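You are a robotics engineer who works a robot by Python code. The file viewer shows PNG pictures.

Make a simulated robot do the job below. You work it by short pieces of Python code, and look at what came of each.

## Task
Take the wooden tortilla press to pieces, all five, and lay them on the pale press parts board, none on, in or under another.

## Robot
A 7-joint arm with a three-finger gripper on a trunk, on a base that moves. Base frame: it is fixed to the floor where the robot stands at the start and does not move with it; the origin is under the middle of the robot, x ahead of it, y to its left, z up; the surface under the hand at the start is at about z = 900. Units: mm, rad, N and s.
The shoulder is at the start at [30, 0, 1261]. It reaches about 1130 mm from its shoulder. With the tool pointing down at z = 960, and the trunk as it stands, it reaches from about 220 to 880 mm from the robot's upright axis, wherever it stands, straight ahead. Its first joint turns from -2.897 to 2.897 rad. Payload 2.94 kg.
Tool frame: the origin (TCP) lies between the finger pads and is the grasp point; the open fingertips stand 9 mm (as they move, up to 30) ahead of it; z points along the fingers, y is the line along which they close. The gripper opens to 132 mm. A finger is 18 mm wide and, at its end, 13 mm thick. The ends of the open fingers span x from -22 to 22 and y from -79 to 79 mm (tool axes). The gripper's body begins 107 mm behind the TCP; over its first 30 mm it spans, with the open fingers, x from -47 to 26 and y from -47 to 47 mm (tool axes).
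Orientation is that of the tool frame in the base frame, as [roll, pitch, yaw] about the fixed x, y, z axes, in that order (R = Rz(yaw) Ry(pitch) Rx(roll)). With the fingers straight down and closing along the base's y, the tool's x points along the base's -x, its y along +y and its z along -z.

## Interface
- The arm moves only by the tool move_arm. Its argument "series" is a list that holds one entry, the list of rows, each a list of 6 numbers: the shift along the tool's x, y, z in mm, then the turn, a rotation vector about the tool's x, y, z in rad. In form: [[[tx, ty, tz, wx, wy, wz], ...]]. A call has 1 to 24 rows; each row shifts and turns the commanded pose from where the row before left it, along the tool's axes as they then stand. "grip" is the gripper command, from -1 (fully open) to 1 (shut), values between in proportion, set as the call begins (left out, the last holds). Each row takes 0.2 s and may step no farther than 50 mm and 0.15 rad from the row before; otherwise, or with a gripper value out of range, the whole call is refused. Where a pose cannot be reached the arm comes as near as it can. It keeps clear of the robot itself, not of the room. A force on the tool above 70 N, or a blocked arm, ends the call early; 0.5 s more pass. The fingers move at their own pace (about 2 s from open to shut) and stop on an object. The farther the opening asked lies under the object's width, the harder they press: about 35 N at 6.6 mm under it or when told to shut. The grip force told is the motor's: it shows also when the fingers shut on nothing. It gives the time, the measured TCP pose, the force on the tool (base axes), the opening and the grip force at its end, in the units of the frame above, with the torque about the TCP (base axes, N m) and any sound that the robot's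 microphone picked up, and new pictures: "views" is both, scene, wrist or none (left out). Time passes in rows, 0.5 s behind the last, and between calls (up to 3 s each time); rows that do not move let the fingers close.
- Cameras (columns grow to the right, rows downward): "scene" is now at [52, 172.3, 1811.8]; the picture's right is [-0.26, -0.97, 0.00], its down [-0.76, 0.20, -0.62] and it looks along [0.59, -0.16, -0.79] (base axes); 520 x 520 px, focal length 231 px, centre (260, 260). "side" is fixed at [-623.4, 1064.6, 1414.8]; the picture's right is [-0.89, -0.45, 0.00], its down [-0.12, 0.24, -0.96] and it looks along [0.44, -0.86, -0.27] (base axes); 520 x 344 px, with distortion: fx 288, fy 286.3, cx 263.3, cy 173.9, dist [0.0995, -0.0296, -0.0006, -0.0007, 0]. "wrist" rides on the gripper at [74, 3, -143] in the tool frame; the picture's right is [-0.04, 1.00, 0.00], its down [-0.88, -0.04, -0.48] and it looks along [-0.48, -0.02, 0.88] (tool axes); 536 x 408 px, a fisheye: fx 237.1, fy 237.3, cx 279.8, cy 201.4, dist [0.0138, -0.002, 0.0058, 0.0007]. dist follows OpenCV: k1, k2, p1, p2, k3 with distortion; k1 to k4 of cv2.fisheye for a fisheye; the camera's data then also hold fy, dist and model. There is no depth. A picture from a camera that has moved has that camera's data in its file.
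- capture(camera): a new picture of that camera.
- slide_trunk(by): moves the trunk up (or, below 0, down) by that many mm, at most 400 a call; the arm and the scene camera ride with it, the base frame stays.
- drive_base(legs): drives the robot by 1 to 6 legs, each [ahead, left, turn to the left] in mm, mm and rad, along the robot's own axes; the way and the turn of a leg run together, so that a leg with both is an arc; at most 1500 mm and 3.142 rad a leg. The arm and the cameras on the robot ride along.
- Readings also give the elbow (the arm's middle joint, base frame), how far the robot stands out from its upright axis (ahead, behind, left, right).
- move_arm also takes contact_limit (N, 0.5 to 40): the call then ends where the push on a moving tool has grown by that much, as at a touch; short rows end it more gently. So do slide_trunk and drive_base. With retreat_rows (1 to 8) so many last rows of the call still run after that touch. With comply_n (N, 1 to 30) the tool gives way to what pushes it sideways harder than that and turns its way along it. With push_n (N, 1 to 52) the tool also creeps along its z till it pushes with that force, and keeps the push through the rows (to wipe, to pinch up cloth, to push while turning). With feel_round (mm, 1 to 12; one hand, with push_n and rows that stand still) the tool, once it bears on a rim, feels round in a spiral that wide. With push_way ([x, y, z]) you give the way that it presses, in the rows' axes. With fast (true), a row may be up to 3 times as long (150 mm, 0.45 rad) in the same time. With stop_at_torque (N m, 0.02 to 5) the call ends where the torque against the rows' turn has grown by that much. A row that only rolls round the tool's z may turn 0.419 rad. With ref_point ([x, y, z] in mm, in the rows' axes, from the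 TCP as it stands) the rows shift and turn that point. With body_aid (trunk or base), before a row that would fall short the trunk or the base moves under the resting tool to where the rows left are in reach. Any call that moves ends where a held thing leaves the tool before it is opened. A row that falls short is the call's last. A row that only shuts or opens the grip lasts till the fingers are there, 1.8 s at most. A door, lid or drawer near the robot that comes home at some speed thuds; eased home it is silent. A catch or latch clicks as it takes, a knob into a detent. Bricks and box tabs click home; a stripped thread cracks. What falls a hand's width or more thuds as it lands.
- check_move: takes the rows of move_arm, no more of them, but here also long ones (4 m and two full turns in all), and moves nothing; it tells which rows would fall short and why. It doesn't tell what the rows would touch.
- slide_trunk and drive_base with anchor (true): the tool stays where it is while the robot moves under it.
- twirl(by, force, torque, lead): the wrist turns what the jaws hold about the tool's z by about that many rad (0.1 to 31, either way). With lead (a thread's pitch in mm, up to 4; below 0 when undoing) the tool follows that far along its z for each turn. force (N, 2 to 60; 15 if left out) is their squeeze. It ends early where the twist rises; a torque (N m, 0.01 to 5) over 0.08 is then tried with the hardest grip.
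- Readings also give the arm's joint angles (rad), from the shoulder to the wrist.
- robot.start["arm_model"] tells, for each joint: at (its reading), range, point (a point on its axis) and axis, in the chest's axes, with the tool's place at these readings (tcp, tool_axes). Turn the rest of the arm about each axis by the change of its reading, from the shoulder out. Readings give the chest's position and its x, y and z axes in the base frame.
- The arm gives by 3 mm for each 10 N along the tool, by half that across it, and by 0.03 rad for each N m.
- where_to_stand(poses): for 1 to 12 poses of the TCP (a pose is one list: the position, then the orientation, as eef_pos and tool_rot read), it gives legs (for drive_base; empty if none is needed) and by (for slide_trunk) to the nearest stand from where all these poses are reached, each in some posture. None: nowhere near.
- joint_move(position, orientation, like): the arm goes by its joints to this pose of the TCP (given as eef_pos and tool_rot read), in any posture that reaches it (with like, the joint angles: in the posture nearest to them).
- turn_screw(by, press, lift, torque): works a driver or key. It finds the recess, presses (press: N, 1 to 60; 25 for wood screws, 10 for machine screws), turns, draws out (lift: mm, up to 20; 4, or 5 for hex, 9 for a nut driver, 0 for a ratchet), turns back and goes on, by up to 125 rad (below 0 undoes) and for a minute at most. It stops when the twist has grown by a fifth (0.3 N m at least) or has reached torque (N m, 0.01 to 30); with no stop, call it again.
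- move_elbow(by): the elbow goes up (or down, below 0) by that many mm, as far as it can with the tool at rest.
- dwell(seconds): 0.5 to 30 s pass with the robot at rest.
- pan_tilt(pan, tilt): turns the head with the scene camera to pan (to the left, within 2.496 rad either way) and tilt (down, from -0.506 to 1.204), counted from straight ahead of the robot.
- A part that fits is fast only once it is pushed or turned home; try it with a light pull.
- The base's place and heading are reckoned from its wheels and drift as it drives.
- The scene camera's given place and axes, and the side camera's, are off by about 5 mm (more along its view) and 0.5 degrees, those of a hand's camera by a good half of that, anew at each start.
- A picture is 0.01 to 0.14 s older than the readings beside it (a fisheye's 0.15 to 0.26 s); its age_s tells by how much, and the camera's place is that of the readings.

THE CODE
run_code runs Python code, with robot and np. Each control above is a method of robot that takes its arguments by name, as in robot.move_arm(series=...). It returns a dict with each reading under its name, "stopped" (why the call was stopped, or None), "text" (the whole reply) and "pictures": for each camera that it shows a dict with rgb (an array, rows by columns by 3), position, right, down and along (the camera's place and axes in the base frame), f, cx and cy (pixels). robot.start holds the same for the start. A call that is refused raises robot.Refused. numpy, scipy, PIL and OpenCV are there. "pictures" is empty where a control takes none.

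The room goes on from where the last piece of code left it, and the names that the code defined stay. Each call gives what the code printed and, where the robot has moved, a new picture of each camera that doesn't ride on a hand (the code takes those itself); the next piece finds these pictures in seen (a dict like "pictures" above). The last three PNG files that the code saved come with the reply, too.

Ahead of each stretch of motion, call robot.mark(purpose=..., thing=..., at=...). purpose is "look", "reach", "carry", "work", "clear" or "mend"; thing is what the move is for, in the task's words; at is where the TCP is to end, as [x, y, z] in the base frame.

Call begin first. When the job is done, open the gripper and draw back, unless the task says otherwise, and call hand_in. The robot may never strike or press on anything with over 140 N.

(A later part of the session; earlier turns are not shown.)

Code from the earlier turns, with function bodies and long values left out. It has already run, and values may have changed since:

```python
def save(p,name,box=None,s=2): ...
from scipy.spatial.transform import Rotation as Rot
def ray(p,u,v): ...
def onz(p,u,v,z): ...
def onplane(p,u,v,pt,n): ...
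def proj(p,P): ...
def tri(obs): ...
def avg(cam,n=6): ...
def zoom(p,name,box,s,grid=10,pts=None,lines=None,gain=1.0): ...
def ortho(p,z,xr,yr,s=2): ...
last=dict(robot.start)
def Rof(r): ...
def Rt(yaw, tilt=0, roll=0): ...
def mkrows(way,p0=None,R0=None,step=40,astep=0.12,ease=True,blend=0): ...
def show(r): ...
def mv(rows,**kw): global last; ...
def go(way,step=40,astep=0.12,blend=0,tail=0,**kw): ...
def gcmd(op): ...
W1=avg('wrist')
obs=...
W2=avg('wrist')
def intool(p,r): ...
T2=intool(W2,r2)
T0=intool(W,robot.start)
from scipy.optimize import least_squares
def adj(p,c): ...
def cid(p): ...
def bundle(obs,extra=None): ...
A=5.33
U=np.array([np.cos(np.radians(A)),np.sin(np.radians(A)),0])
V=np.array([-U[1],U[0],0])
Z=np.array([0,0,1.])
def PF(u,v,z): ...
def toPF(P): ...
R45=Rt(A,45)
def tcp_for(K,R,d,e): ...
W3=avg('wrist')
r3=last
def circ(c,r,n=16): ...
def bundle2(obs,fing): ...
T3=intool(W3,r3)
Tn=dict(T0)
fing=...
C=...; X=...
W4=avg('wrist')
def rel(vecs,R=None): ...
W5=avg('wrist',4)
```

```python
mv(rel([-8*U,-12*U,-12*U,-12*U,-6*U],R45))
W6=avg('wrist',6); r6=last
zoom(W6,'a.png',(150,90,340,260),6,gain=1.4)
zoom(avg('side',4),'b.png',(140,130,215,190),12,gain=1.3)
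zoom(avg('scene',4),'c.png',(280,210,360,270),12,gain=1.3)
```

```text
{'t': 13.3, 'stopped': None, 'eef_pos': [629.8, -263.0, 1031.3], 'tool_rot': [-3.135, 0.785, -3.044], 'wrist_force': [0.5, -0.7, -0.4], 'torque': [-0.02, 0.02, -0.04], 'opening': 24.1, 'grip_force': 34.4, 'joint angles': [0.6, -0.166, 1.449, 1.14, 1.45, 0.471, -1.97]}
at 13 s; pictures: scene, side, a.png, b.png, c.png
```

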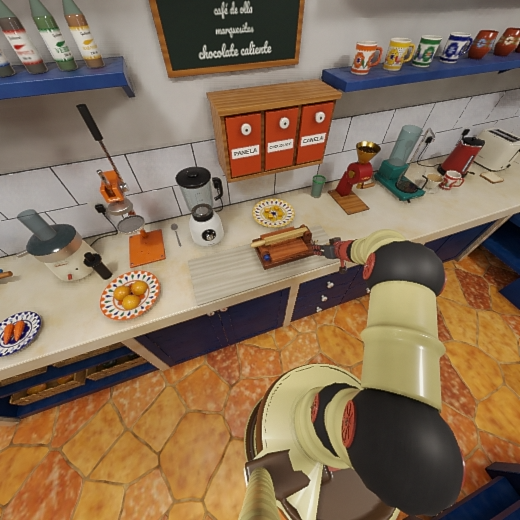

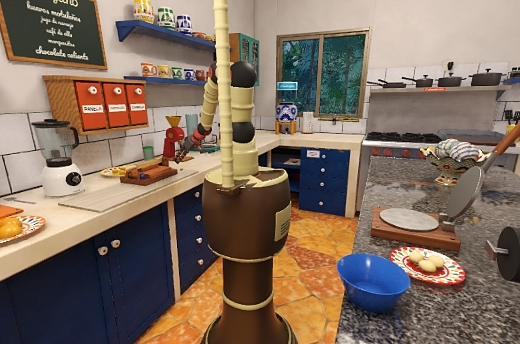

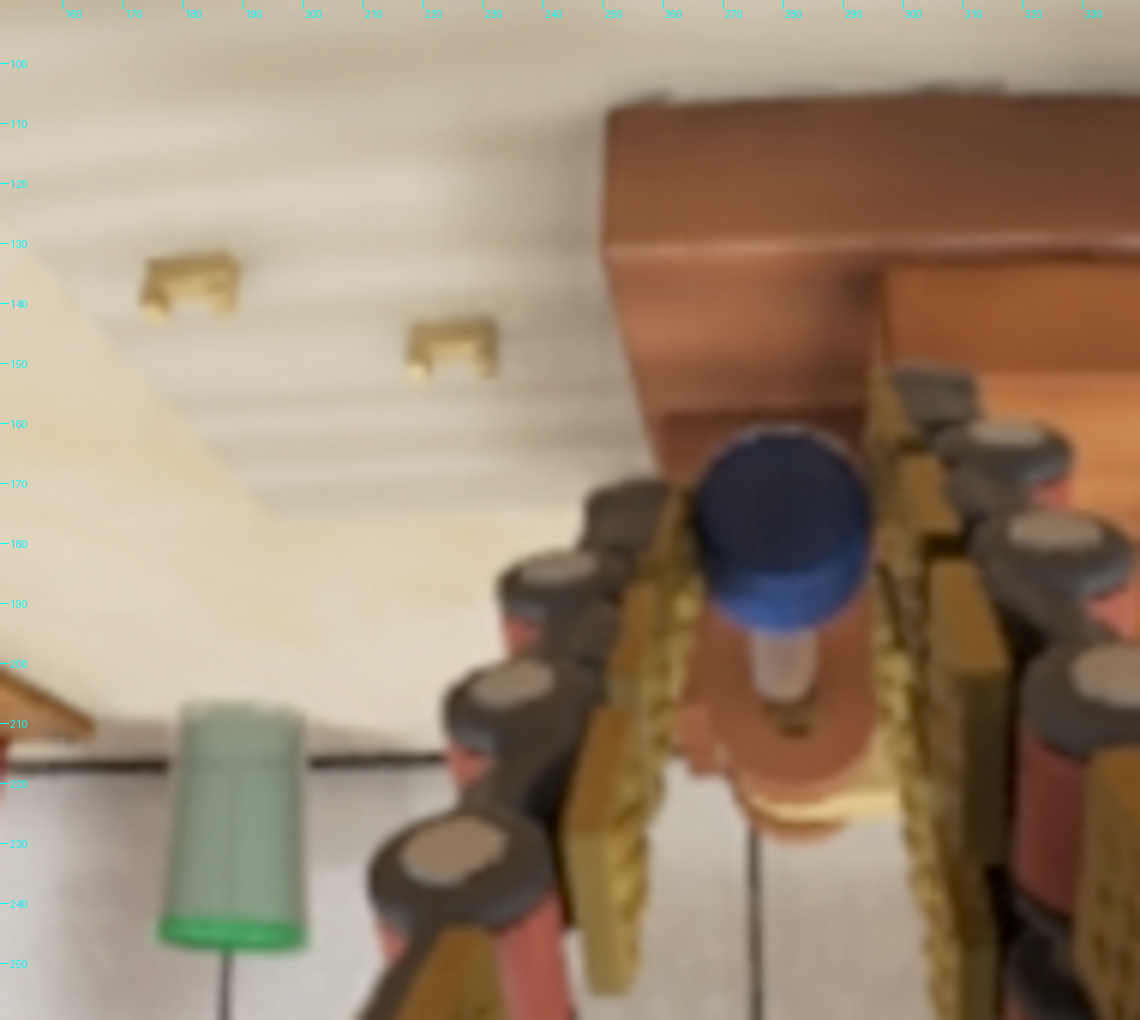

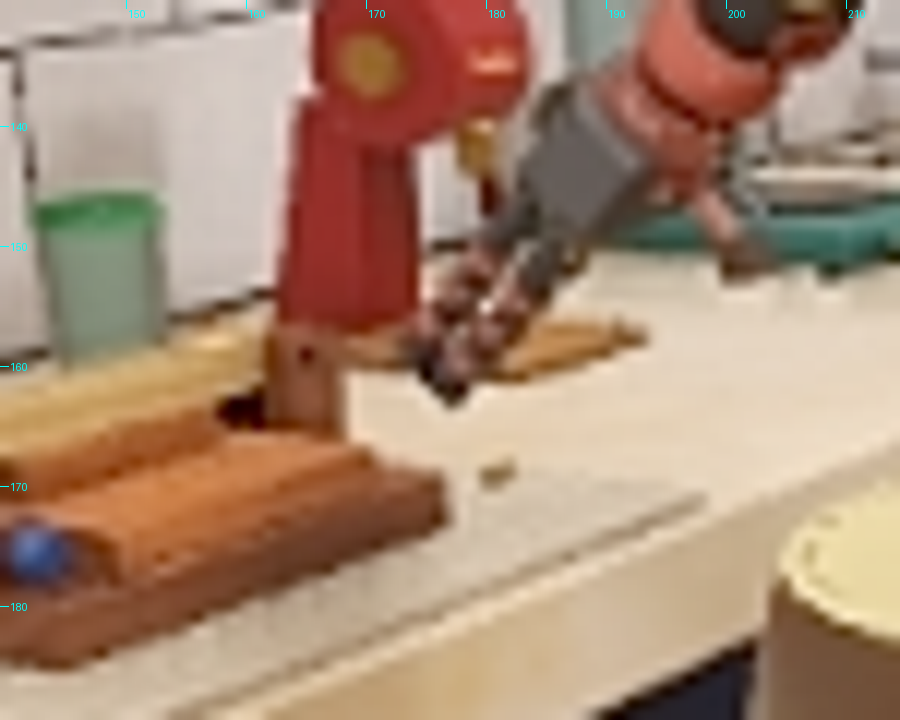

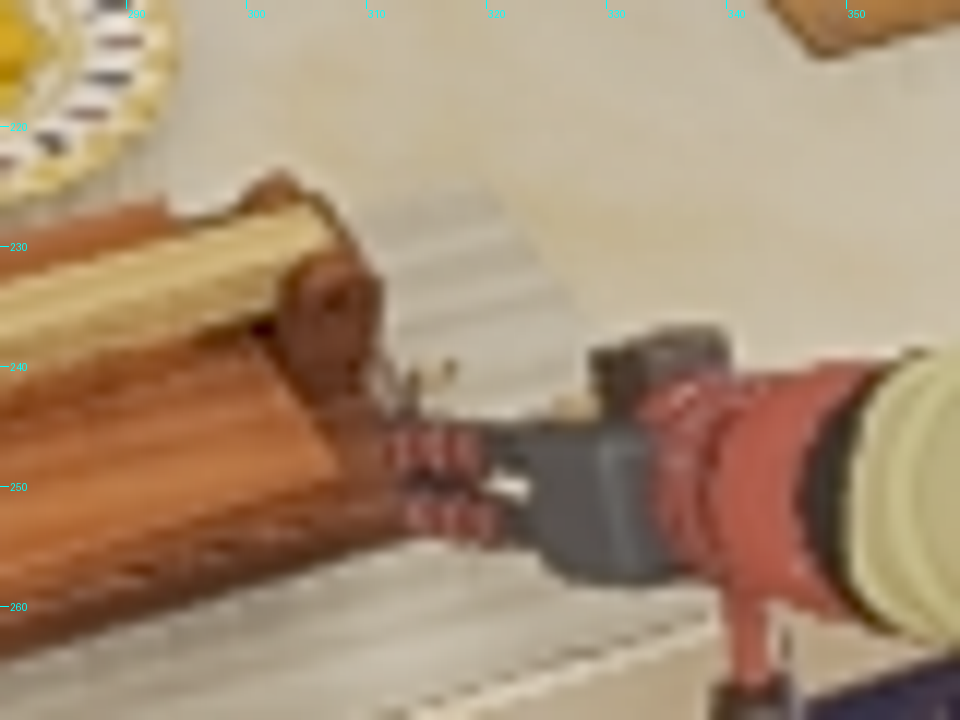

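```python
q=adj(Tn,C[0])
Kt=onplane(q,279.6,178,[0,0,29],[0,0,1]); print('knob in tool',Kt)
ax=R45.T@U; up=R45.T@Z
for L in range(50,85,5): print(L,proj(q,Kt+ax*L+up*5).round(1))
Wa=adj(W6,C[0]); 
print('rest r',tri([(adj(W2,C[0]),193.3,143),(adj(W3,C[0]),166.3,95.7),(Wa,181.3,137)]))
print('rest l',tri([(adj(W2,C[0]),229.2,161.5),(adj(W3,C[0]),216.3,110),(Wa,224.8,147.3),(adj(W5,C[0]),215,128.3)]))
zoom(W6,'a.png',(165,122,240,160),14,gain=1.0)
for nm,u,v in [('bl',217.5,143),('br',232,142.3)]: print(nm,toPF(onz(Wa,u,v,913)).round(1))
for nm,u,v in [('hornR',218.8,151.5),('hornL',230.8,150.7),('floor',224.8,147.5)]: print(nm,toPF(onplane(Wa,u,v,PF(77,0,0),U)).round(1))
for nm,u,v in [('hornR',175.3,141.5),('hornL',187.2,140),('floor',181.3,137.5)]: print(nm,toPF(onplane(Wa,u,v,PF(40.7,0,0),U)).round(1))
for nm,u,v in [('base bot',251,108),('base top',250,131)]: print(nm,toPF(onplane(Wa,u,v,PF(0.5,0,0),U)).round(1))
```

```text
knob in tool [ 1.16473392 -0.65163368 29.        ]
50 [[281.3 202.8]]
55 [[281.4 204.2]]
60 [[281.5 205.6]]
65 [[281.6 206.9]]
70 [[281.7 208.2]]
75 [[281.8 209.4]]
80 [[281.9 210.6]]
rest r (array([ 732.2, -380.1,  915.9]), [0.9, 1.6, 0.7])
rest l (array([ 763.1, -326.6,  917.2]), [1.2, 2.3, 1.7, 1.2])
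bl [  69.  -329.2  913. ]
br [  69.9 -309.3  913. ]
hornR [  77.  -328.8  921.8]
hornL [  77.  -311.9  921.8]
floor [  77.  -320.7  916.2]
hornR [  40.7 -378.   922.3]
hornL [  40.7 -361.1  922. ]
floor [  40.7 -370.2  917.2]
base bot [ 5.000e-01 -2.741e+02  9.138e+02]
base top [ 5.000e-01 -2.740e+02  9.439e+02]
at 13 s; pictures: a.png
```

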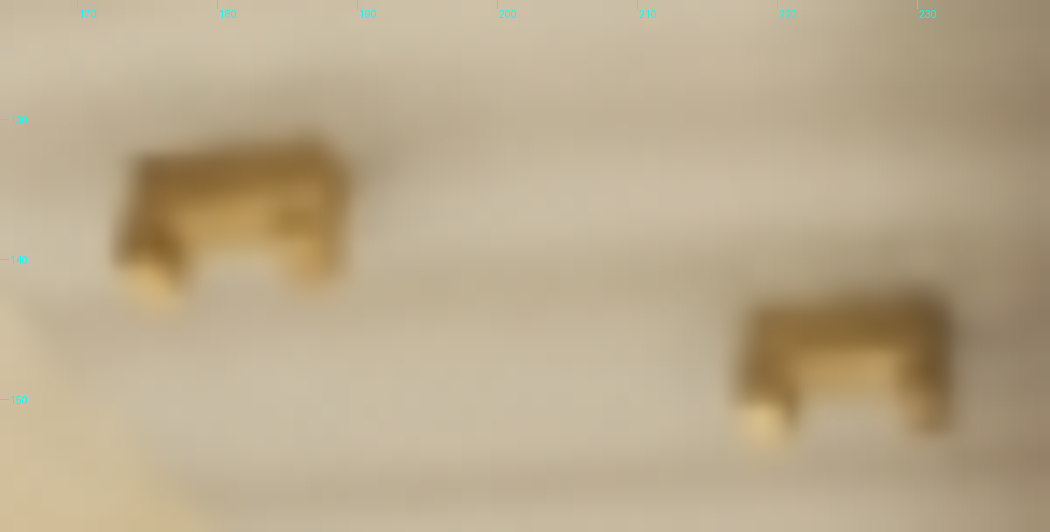

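```python
R41=Rt(A,41)
Kp=PF(-9,-369.5,927.5)
Gp=Kp-R41@Kt
robot.mark(purpose='carry',thing='lever pin of the tortilla press',at=Gp.round(1).tolist())
p=np.array(last['eef_pos'])
go([(p-70*V-15*Z+5*U,Rt(A,43)),(Gp+14*Z,R41)],blend=25,step=35)
W7=avg('wrist',6); r7=last
Kw=np.array(last['eef_pos'])+Rof(last)@Kt; print(toPF(Kw), toPF(Kw+Rof(last)@ax*50))
zoom(adj(W7,C[0]),'a.png',(220,140,350,240),8,gain=1.2,pts=[PF(40.7,-378,922),PF(40.7,-361,922)])
```

```text
{'t': 15.0, 'stopped': None, 'eef_pos': [661.8, -386.1, 962.8], 'tool_rot': [3.139, 0.717, -3.049], 'wrist_force': [0.0, -0.4, 0.9], 'torque': [0.02, 0.01, -0.01], 'opening': 24.1, 'grip_force': 33.1, 'joint angles': [0.724, 0.309, 1.211, 0.878, 1.216, 0.538, -1.84]}
[ -10.6330697  -370.19656477  940.17378829] [  39.24997513 -370.1265198   936.75663563]
at 15 s; pictures: scene, side, a.png
```

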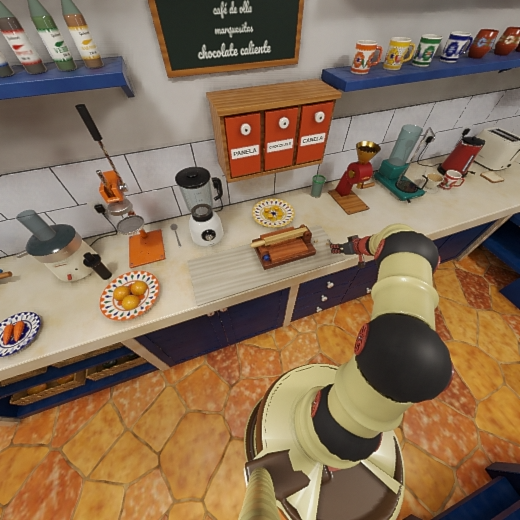

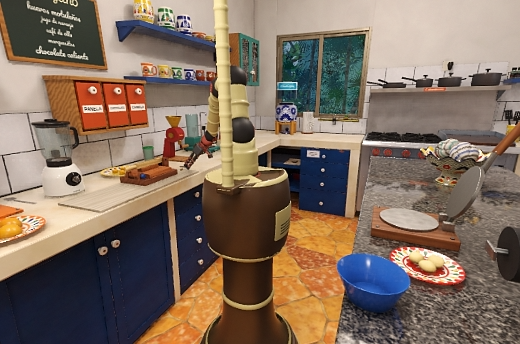

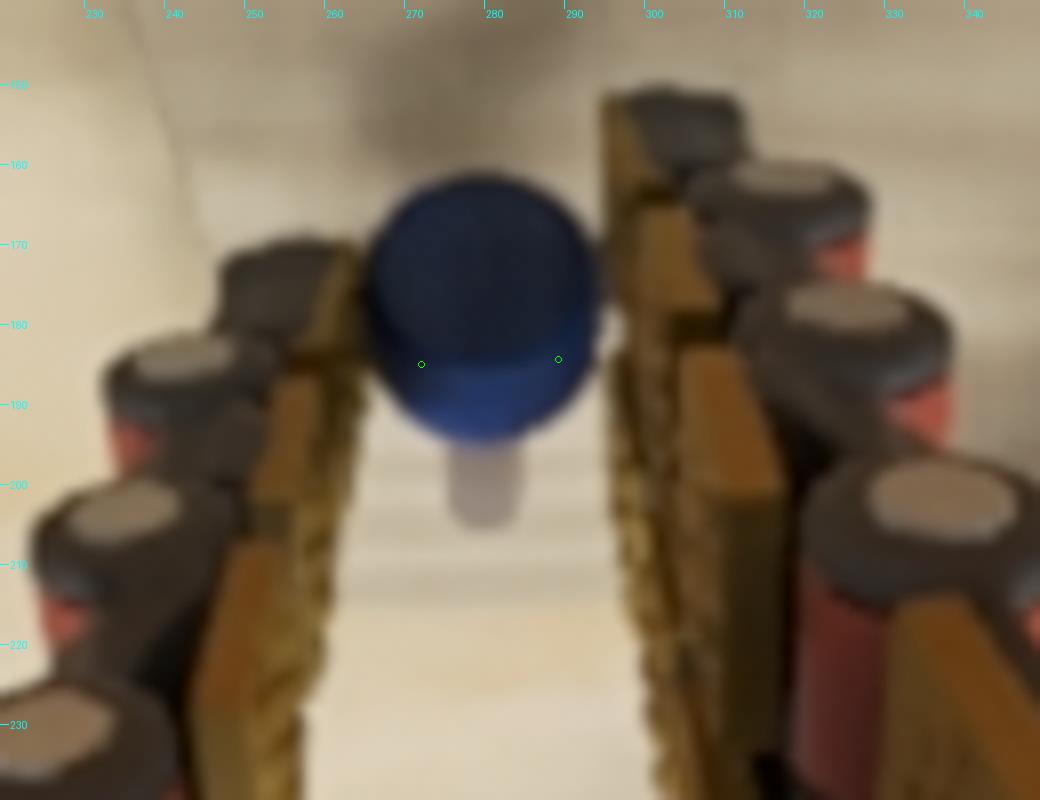

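```python
mv(rel([1.3*V+1.5*U-5*Z,-4*Z,-3*Z,-2*Z,-2*Z,-2*Z],R41),contact_limit=3)
W8=avg('wrist',4); r8=last
Kw=np.array(last['eef_pos'])+Rof(last)@Kt; print(toPF(Kw), toPF(Kw+Rof(last)@ax*50))
zoom(adj(W8,C[0]),'a.png',(220,140,350,240),8,gain=1.2,pts=[PF(40.7,-378,922),PF(40.7,-361,922),PF(77,-328.8,922),PF(77,-312,922)])
```

```text
{'t': 16.9, 'stopped': "stopped in row 6: the force on the tool changed by as much as was asked; the commanded pose now lies on the row's line, as far along as the tool got", 'eef_pos': [664.0, -384.4, 948.6], 'tool_rot': [3.137, 0.717, -3.051], 'wrist_force': [0.2, -0.1, 0.2], 'torque': [0.03, -0.04, 0.01], 'opening': 24.1, 'grip_force': 33.8, 'joint angles': [0.721, 0.332, 1.227, 0.85, 1.239, 0.532, -1.862]}
  > stopped in row 6: the force on the tool changed by as much as was asked; the commanded pose now lies on the row's line, as far along as the tool got
[  -8.28501016 -368.68663293  925.97296299] [  41.59808013 -368.64564372  922.55600182]
at 17 s; pictures: scene, side, a.png
```

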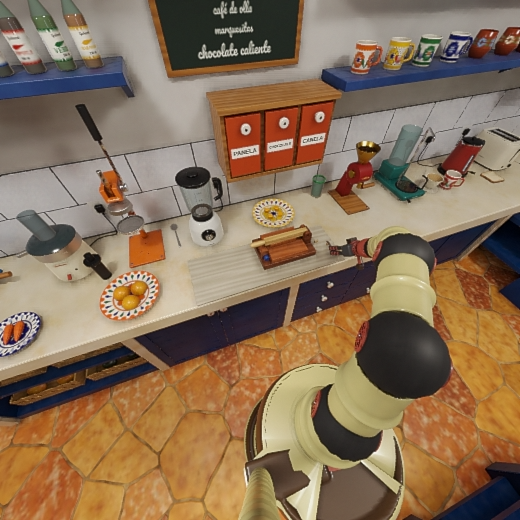

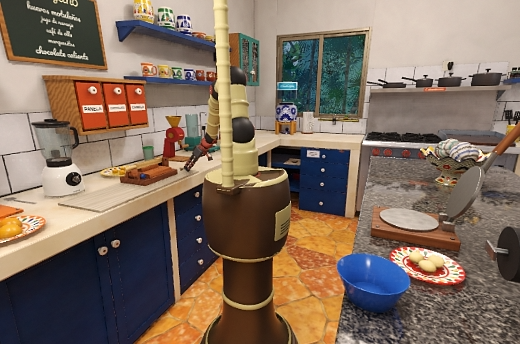

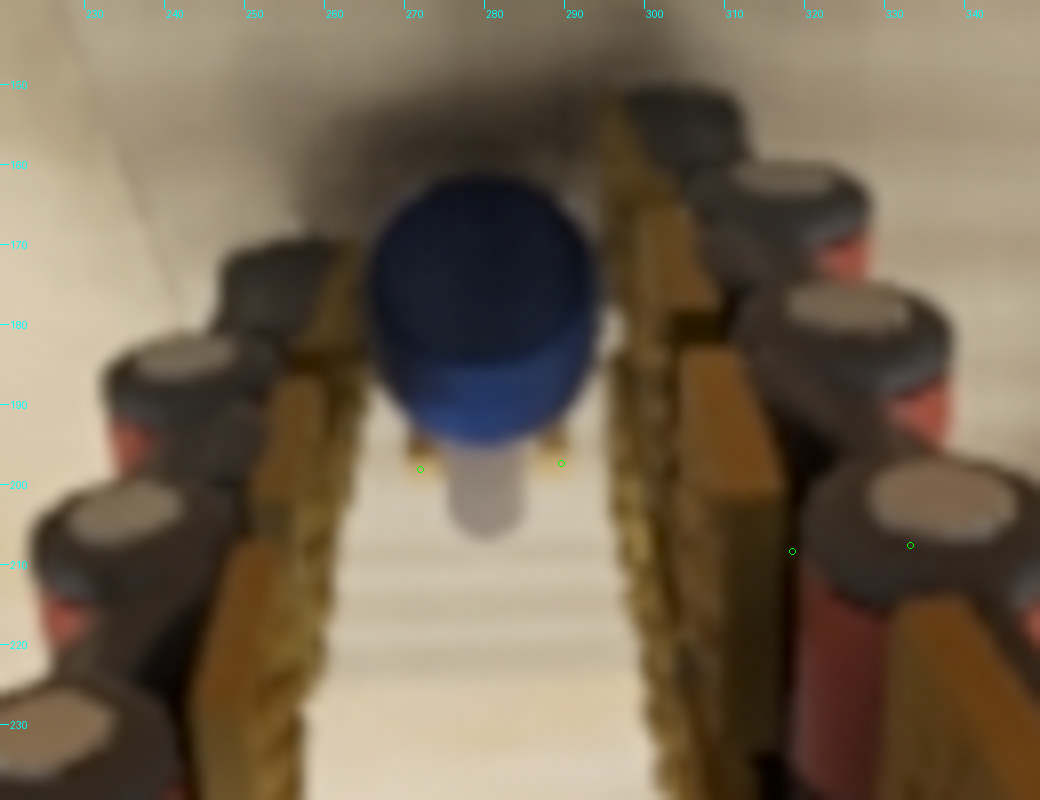

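```python
robot.mark(purpose='clear',thing='lever pin of the tortilla press',at=(np.array(last['eef_pos'])+45*Z-12*U).round(1).tolist())
mv([[0]*6],grip=gcmd(38))
RH=Rt(A,0,-29)
KL=X['pinL'].copy()
GH=tcp_for(KL,RH,4,0)-14*U
preH=GH-40*RH[:,2]
p=np.array(last['eef_pos'])
way=[(p+45*Z-12*U,Rt(A,38)),(PF(0,-260,1045),Rt(A,25,-8)),(PF(12,-60,1045),Rt(A,4,-25)),(preH,RH)]
rows=mkrows(way,blend=25,step=42)
print(len(rows),toPF(GH),toPF(preH),robot.check_move(series=[rows+mkrows([(GH,None),(GH-115*U,None)],p0=preH,R0=RH,step=48,ease=False)])['text'])
mv(rows[:2]) if False else None
robot.mark(purpose='reach',thing='hinge pin of the tortilla press',at=GH.round(1).tolist())
mv(rows)
W9=avg('wrist',8); r9=last
zoom(adj(W9,C[0]),'a.png',(210,120,350,240),8,gain=1.4,pts=circ(KL-9*U,12.2)+circ(KL+9*U,12.2))
zoom(avg('scene',4),'b.png',(240,210,350,280),10,gain=1.3)
zoom(W9,'c.png',(0,0,536,408),2,grid=50)
```

```text
{'t': 17.6, 'stopped': None, 'eef_pos': [664.4, -384.4, 949.0], 'tool_rot': [3.137, 0.717, -3.051], 'wrist_force': [-0.2, -0.4, 1.3], 'torque': [0.07, -0.01, 0.02], 'opening': 37.1, 'grip_force': 0.1, 'joint angles': [0.721, 0.333, 1.223, 0.85, 1.236, 0.532, -1.857]}
  > mean force: [0.18, -0.19, 0.57]
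12 [ 16.9251151   -9.20854959 986.47579983] [  16.9251151    10.18383522 1021.46058811] every row is in reach
{'t': 21.1, 'stopped': None, 'eef_pos': [672.8, -2.1, 1016.9], 'tool_rot': [-2.632, -0.003, -3.048], 'wrist_force': [0.0, -0.6, -0.5], 'torque': [0.02, -0.01, 0.04], 'opening': 37.6, 'grip_force': 0.0, 'joint angles': [-0.197, 0.456, 0.672, 1.236, -0.641, 0.942, 0.531]}
at 21 s; pictures: scene, side, a.png, b.png, c.png
```

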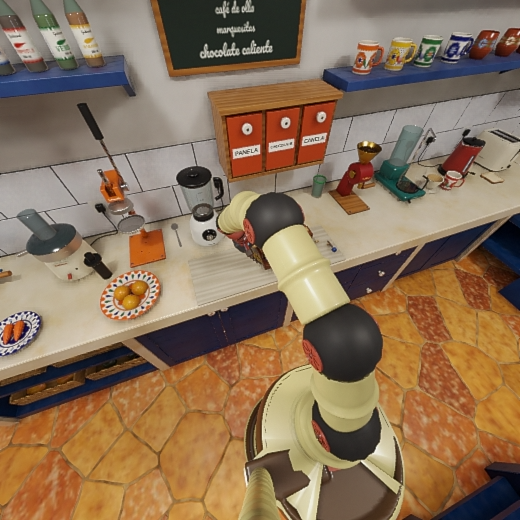

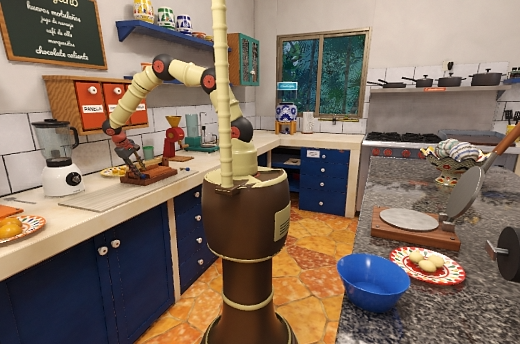

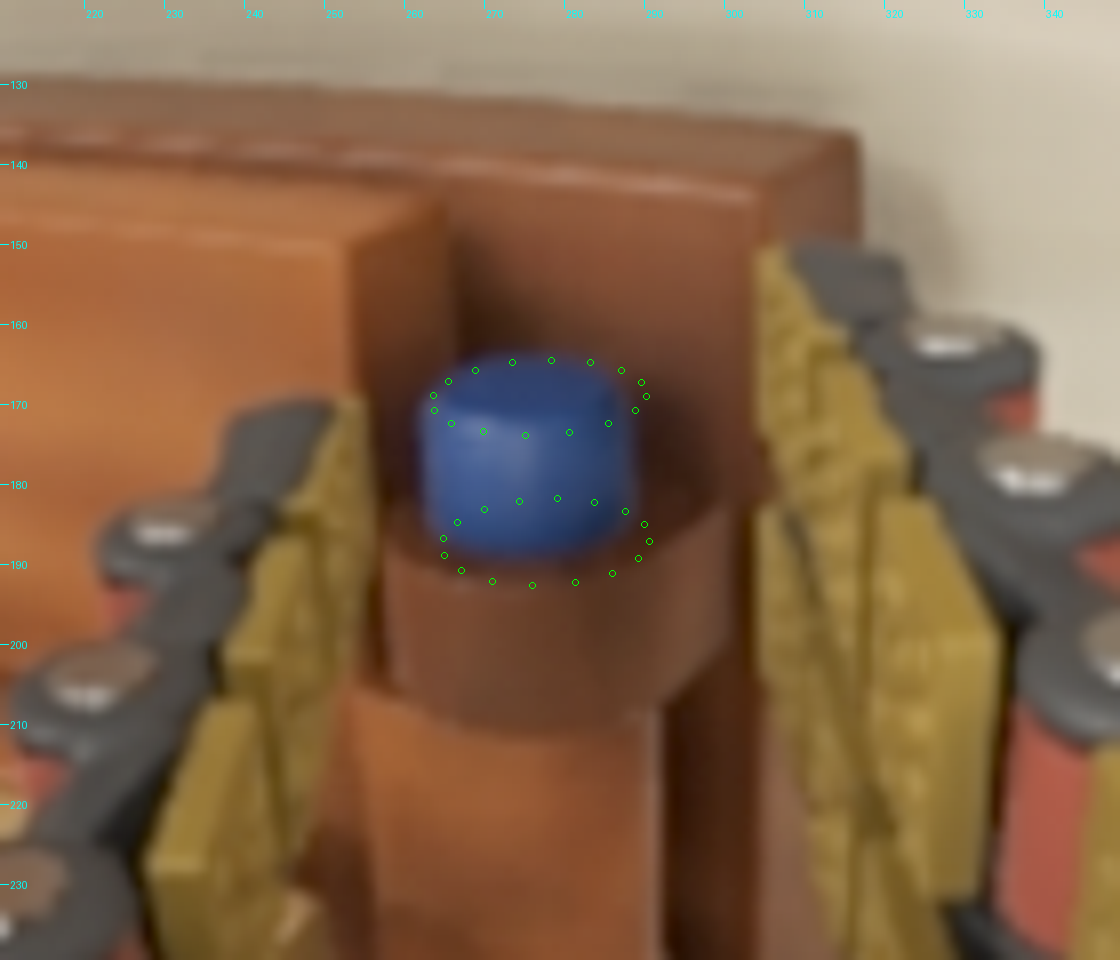

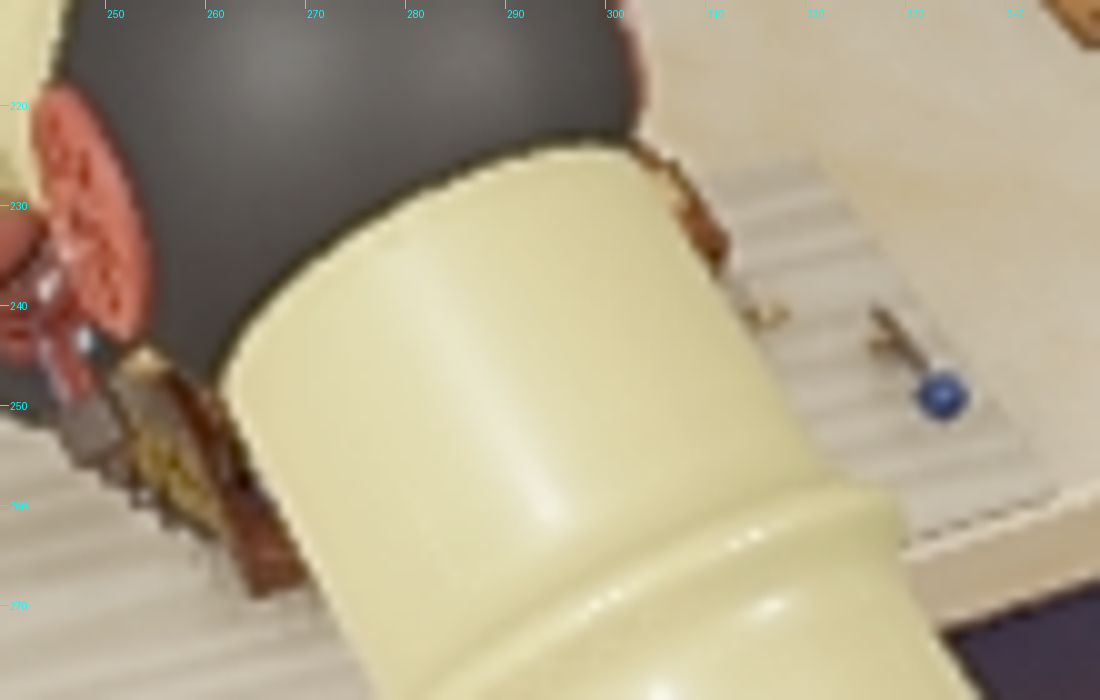

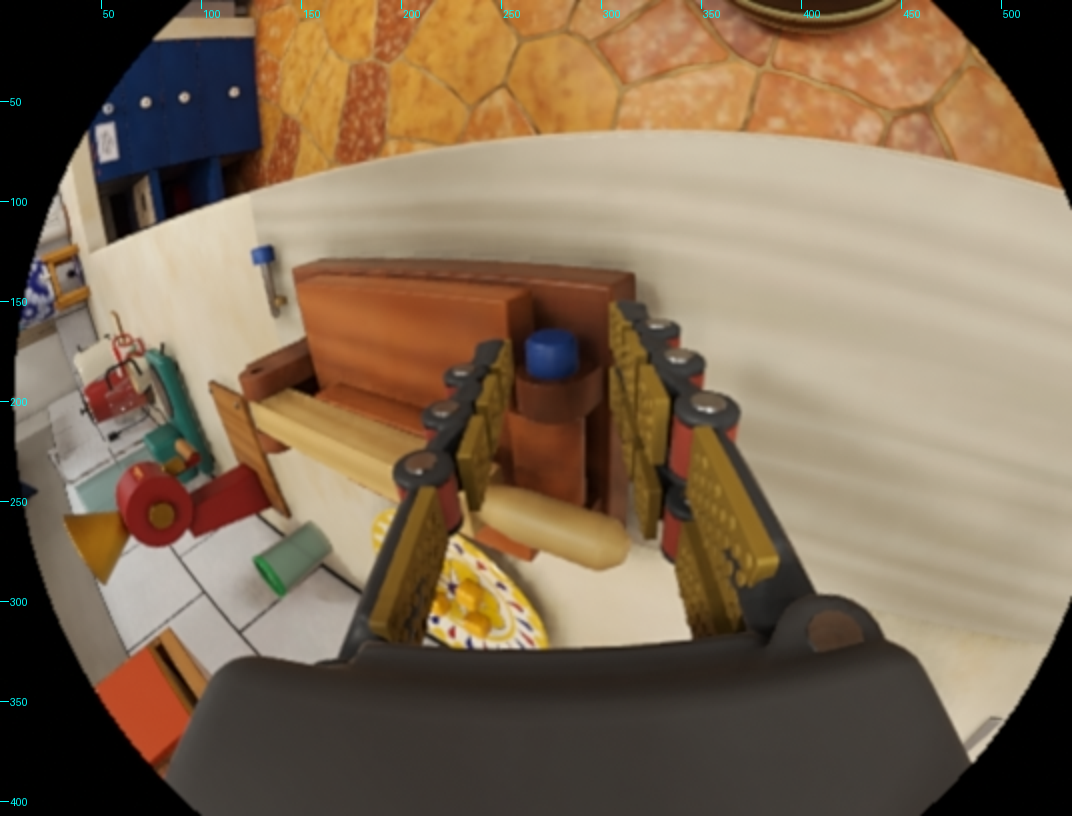

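```python
obs['pinL'].append((W9,275.5,176.4))
obs['base_nl_top'].append((W9,304.5,143.5)); obs['base_nl_bot'].append((W9,317,136.3)); obs['lid_nl_top'].append((W9,253,150.5))
obs['lever_tip'].append((W9,313,277))
del obs['lever_tip'][-1]
C,X,e,E=bundle2(obs,fing); print(C.round(2).tolist(),e); print(E.round(2))
for k in ['pinL','base_nl_top','base_nl_bot','lid_nl_top','rest_l']: print(k,X[k].round(1),toPF(X[k]).round(1))
q=adj(Tn,C[0]); R9=Rof(r9); p9=np.array(r9['eef_pos'])
T9=intool(W9,r9); print(T9['position'].round(1))
for k in ['pinL','base_nl_top','lid_nl_top']:
    t=R9.T@(X[k]-p9); u,v=obs[k][-1][1:]
    print(k,t.round(1),onplane(q,u,v,[0,0,t[2]],[0,0,1]).round(1))
zk=(R9.T@(X['pinL']-p9))[2]
print('front rim bottom/top',onplane(q,275.5,163.5,[0,0,zk+11],[0,0,1]).round(1),onplane(q,275.5,172.7,[0,0,zk-11],[0,0,1]).round(1))
print('rear rim top',onplane(q,275.5,189.3,[0,0,zk-12],[0,0,1]).round(1))
print('cheek front top',onplane(q,276,191.7,[0,0,zk-17],[0,0,1]).round(1),'rear top',onplane(q,276,211.5,[0,0,zk-17],[0,0,1]).round(1))
print('cheek foot',onplane(q,300.5,181,[0,0,zk+7],[0,0,1]).round(1))
print('sides',onplane(q,262,176.4,[0,0,zk],[0,0,1]).round(1),onplane(q,289,176.4,[0,0,zk],[0,0,1]).round(1))
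for nm,u,v in [('s+',255,169.3),('s-',256.5,190.5),('pf+',304,150),('pr+',304,183),('pr-',304.3,203.5)]: print(nm,onplane(q,u,v,[0,0,30],[0,0,1]).round(1))
zoom(W9,'a.png',(240,150,320,220),14,gain=1.7)
```

```text
[[-0.84, 0.07, 5.21, 0.2, 0.06, -0.01], [0.3, 2.01, -3.75, -0.27, 0.05, 0.15], [0.26, -1.25, 8.03, -0.09, 0.13, 0.31]] 3.089442899234323
[[-0.05 -0.01 -0.36  0.01 -0.11 -0.1 ]
 [-0.61  0.13  1.28 -0.01  0.01 -0.02]
 [ 0.41  0.11 -0.19 -0.02  0.22  0.26]
 [-0.19 -0.07 -0.32  0.07 -0.08 -0.02]
 [ 0.41  0.2  -0.06 -0.03  0.07  0.  ]]
pinL [688.  -35.  964.5] [ 29.9 -22.5 964.5]
base_nl_top [656.6 -16.8 946.2] [ 3.000e-01 -1.500e+00  9.462e+02]
base_nl_bot [656.2 -16.3 915.4] [-0.000e+00 -9.000e-01  9.154e+02]
lid_nl_top [665.1 -56.2 970. ] [  5.1 -41.5 970. ]
rest_l [ 761.5 -325.1  918.5] [  76.1 -318.2  918.5]
[  73.1    2.6 -144.2]
pinL [-12.2  -4.4  62.4] [-11.   -5.   62.4]
base_nl_top [17.3 23.  68.2] [17.5 22.3 68.2]
lid_nl_top [ 12.6 -23.5  66.9] [ 13.4 -24.1  66.9]
front rim bottom/top [-2.3 -4.7 73.4] [-3.1 -4.4 51.4]
rear rim top [-18.4  -5.2  50.4]
cheek front top [-18.3  -4.7  45.4] rear top [-38.2  -5.7  45.4]
cheek foot [-19.6  18.5  69.4]
sides [-10.4 -17.3  62.4] [-11.5   7.4  62.4]
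s+ [  8.8 -19.1  30. ]
s- [ -9.2 -19.5  30. ]
pf+ [22.4 18.2 30. ]
pr+ [-4.3 18.1 30. ]
pr- [-22.5  18.4  30. ]
at 21 s; pictures: a.png
```

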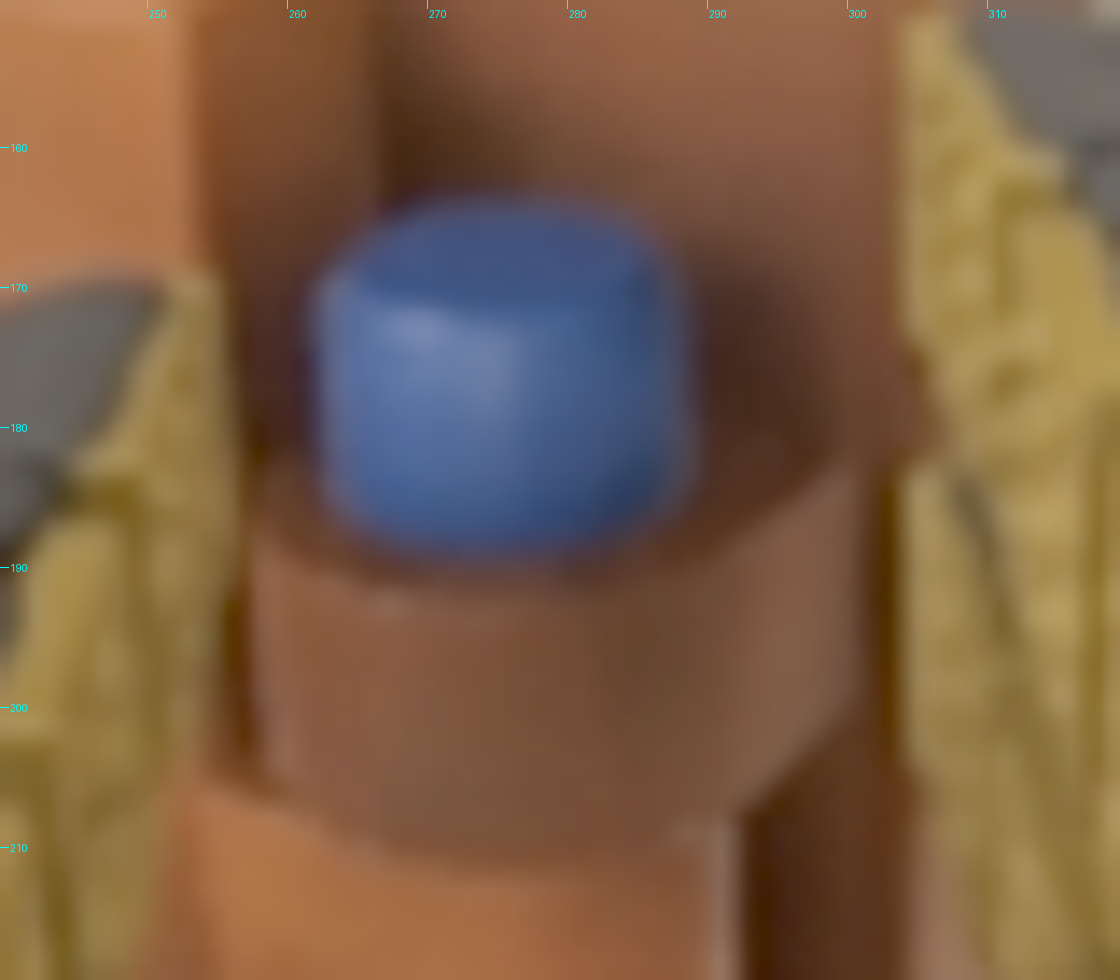

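```python
def trows(seq):
    # seq: cumulative (shift, rotvec) in the present tool frame
    rows=[];pc=np.zeros(3);Rc=np.eye(3)
    for P,w in seq:
        Rn=Rot.from_rotvec(w).as_matrix();P=np.array(P,float)
        rows.append([float(x) for x in list(Rc.T@(P-pc))+list(Rot.from_matrix(Rc.T@Rn).as_rotvec())]);pc,Rc=P,Rn
    return rows
psi=np.radians(9)
mv(trows([([1.3,-3,11],[0,0,-psi/2]),([2.6,-5.7,23],[0,0,-psi])]))
mv([[0,0,5,0,0,0],[0,0,4,0,0,0],[0,0,3,0,0,0],[0,0,2.5,0,0,0],[0,0,-1,0,0,0]],contact_limit=3,retreat_rows=1)
W10=avg('wrist',6); r10=last
print((R9.T@(np.array(last['eef_pos'])-p9)).round(1))
zoom(W10,'a.png',(230,140,330,230),11,gain=1.7)
```

```text
{'t': 22.0, 'stopped': None, 'eef_pos': [672.1, -17.7, 1001.1], 'tool_rot': [-2.633, -0.077, -2.916], 'wrist_force': [0.6, -0.8, -0.1], 'torque': [-0.01, -0.03, -0.01], 'opening': 37.6, 'grip_force': 0.1, 'joint angles': [-0.176, 0.471, 0.675, 1.25, -0.668, 0.908, 0.394]}
{'t': 23.3, 'stopped': None, 'eef_pos': [671.8, -25.5, 989.1], 'tool_rot': [-2.633, -0.077, -2.916], 'wrist_force': [0.2, 0.2, 0.5], 'torque': [0.0, -0.03, 0.01], 'opening': 37.6, 'grip_force': 0.1, 'joint angles': [-0.164, 0.483, 0.684, 1.246, -0.681, 0.888, 0.401]}
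[ 3.1 -6.7 35.6]
at 23 s; pictures: scene, side, a.png
```

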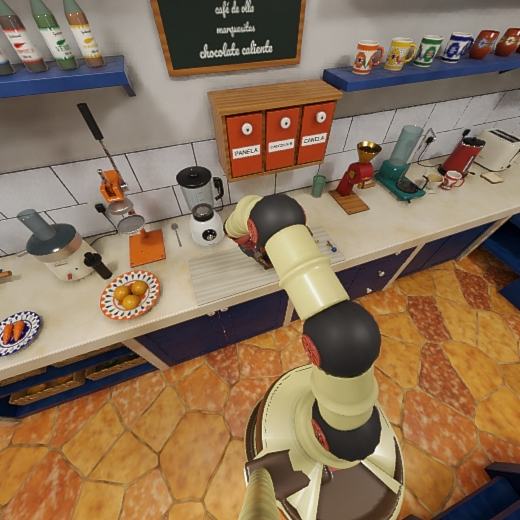

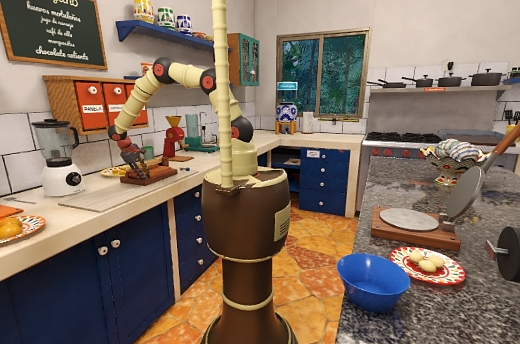

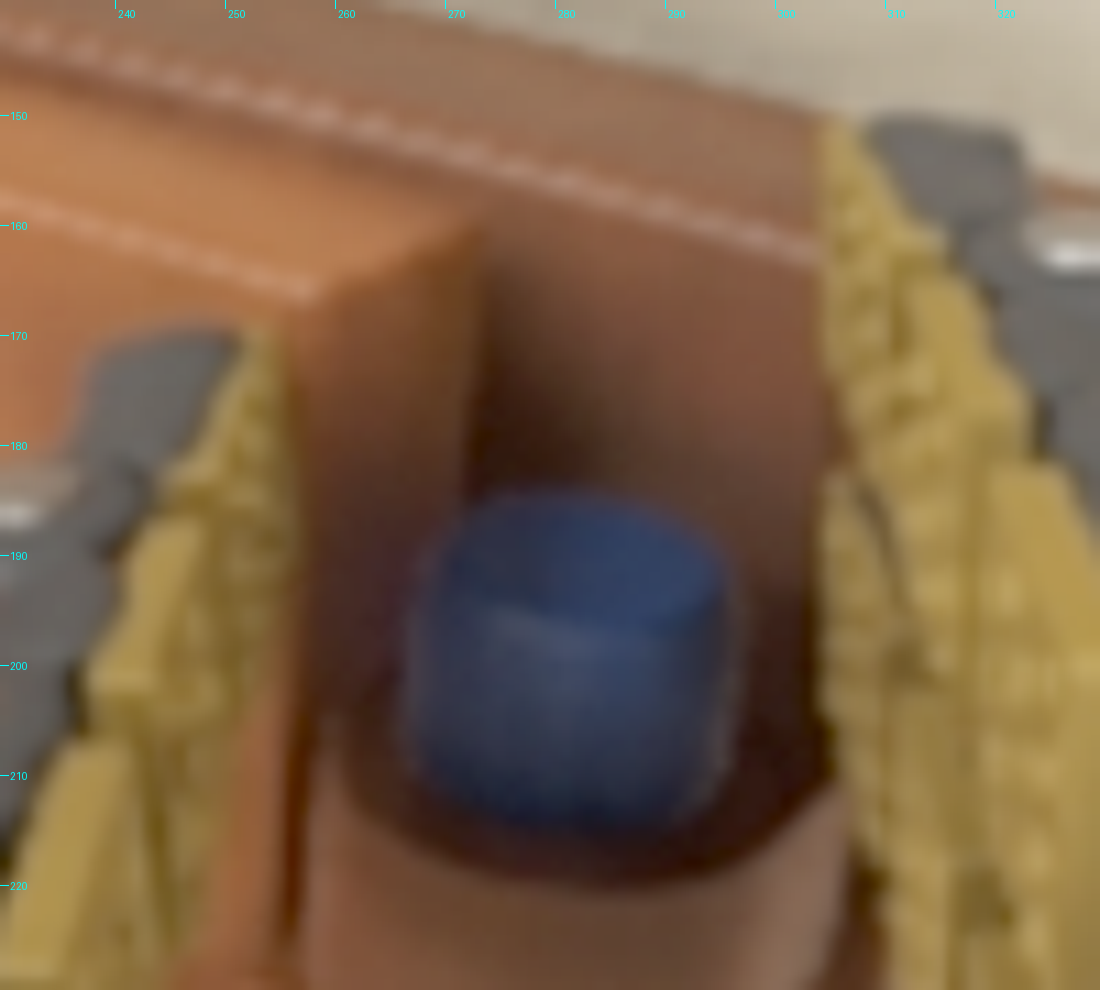

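```python
print(tri([(adj(W9,C[0]),275.5,176.4),(adj(W10,C[0]),281.3,199.3),(adj(W1,C[0]),318.7,182.8),(adj(W2,C[0]),435,146.3)]))
R10=Rof(r10);p10=np.array(r10['eef_pos'])
for k in ['pinL','base_nl_top','lid_nl_top']: print(k,(R10.T@(X[k]-p10)).round(1))
for z in (24,26.5,29):
    print(z,'centre',onplane(q,281.3,199.3,[0,0,z],[0,0,1]).round(1),'front face',onplane(q,282.5,190,[0,0,z],[0,0,1]).round(1),'cheek top',onplane(q,281,220,[0,0,z-17],[0,0,1]).round(1),'R',onplane(q,266.3,200,[0,0,z],[0,0,1]).round(1),'L',onplane(q,296.5,198,[0,0,z],[0,0,1]).round(1))
```

```text
(array([688.1, -36. , 963.8]), [0.5, 0.9, 2.0, 1.3])
pinL [-15.5   0.1  26.8]
base_nl_top [ 9.5 31.6 32.4]
lid_nl_top [ 11.9 -15.1  31.4]
24 centre [-14.7  -0.1  24. ] front face [-6.8  1.1 24. ] cheek top [-22.9  -0.7   7. ] R [-14.8 -11.8  24. ] L [-14.1  11.7  24. ]
26.5 centre [-16.   -0.1  26.5] front face [-8.   1.1 26.5] cheek top [-24.5  -0.8   9.5] R [-16.1 -12.   26.5] L [-15.4  11.9  26.5]
29 centre [-17.4  -0.2  29. ] front face [-9.2  1.1 29. ] cheek top [-26.1  -0.8  12. ] R [-17.5 -12.2  29. ] L [-16.7  12.   29. ]
at 23 s; pictures: none, as the robot has not moved
```

```python
mv([[-2.5,1.0,0.7,0,0,0],[0]*6,[0]*6,[0]*6],grip=gcmd(19))
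W11=avg('wrist',4); r11=last
zoom(W11,'a.png',(230,140,330,230),11,gain=1.7)
```

```text
{'t': 24.2, 'stopped': None, 'eef_pos': [674.7, -24.3, 988.0], 'tool_rot': [-2.631, -0.077, -2.916], 'wrist_force': [0.5, 0.4, -0.4], 'torque': [0.03, 0.0, 0.01], 'opening': 23.3, 'grip_force': 14.4, 'joint angles': [-0.168, 0.494, 0.681, 1.237, -0.681, 0.894, 0.401]}
  > mean force: [0.13, -0.03, 0.52]
at 24 s; pictures: scene, side, a.png
```

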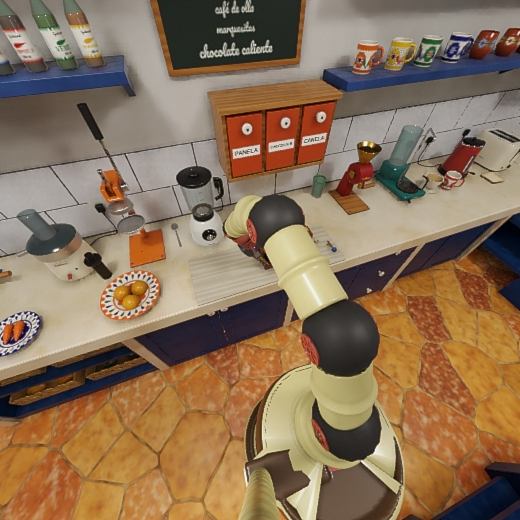

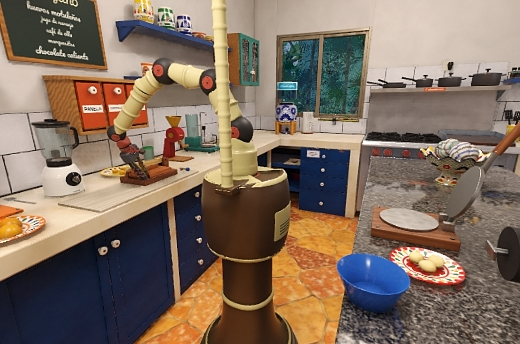

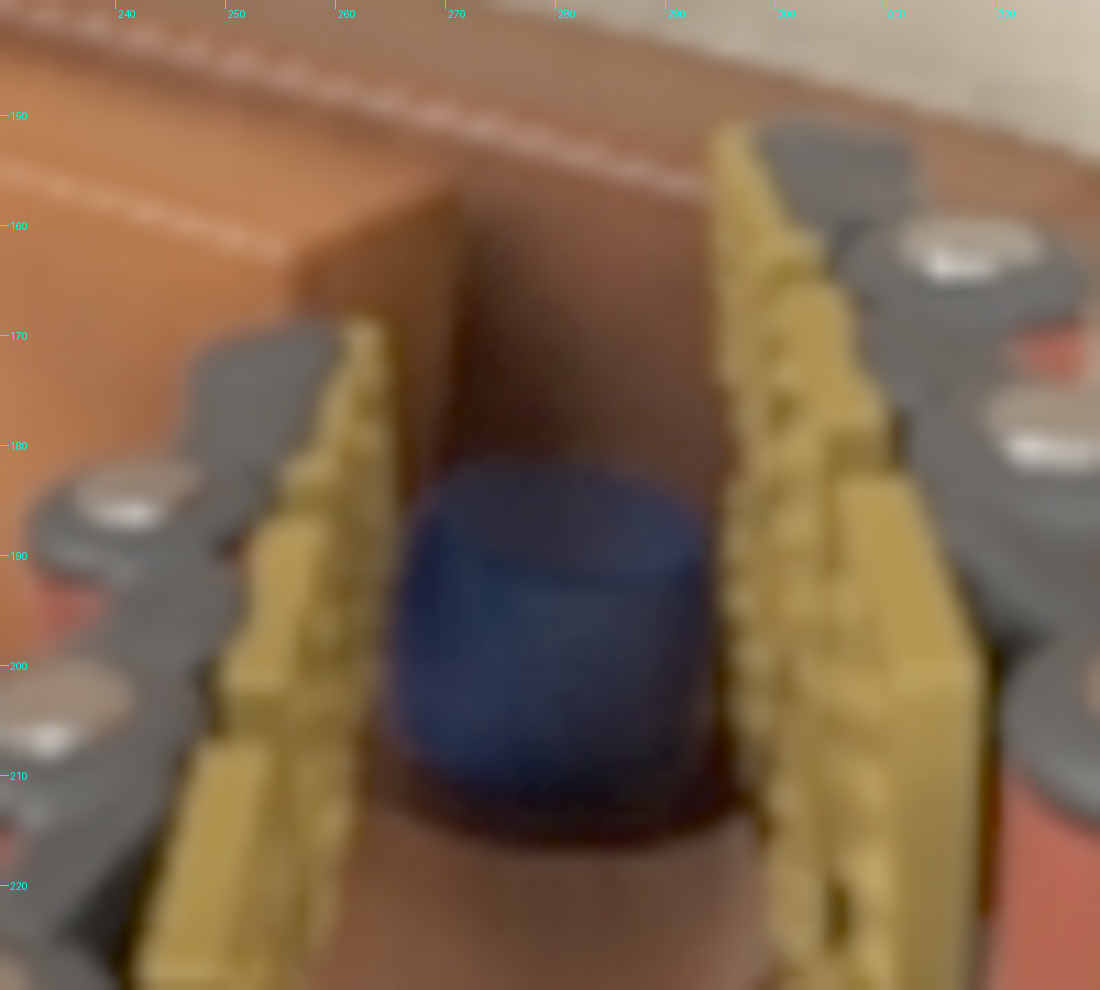

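```python
robot.mark(purpose='work',thing='hinge pin of the tortilla press',at=(np.array(last['eef_pos'])-40*U).round(1).tolist())
mv(rel([-5*U]*8),contact_limit=15)
W12=avg('wrist',6); r12=last
zoom(W12,'a.png',(210,140,350,280),8,gain=1.7)
```

```text
{'t': 26.3, 'stopped': None, 'eef_pos': [633.3, -27.9, 986.9], 'tool_rot': [-2.631, -0.079, -2.916], 'wrist_force': [-0.1, 0.1, -0.1], 'torque': [0.04, 0.01, -0.05], 'opening': 23.3, 'grip_force': 16.8, 'joint angles': [-0.173, 0.398, 0.737, 1.34, -0.712, 0.848, 0.456]}
at 26 s; pictures: scene, side, a.png
```

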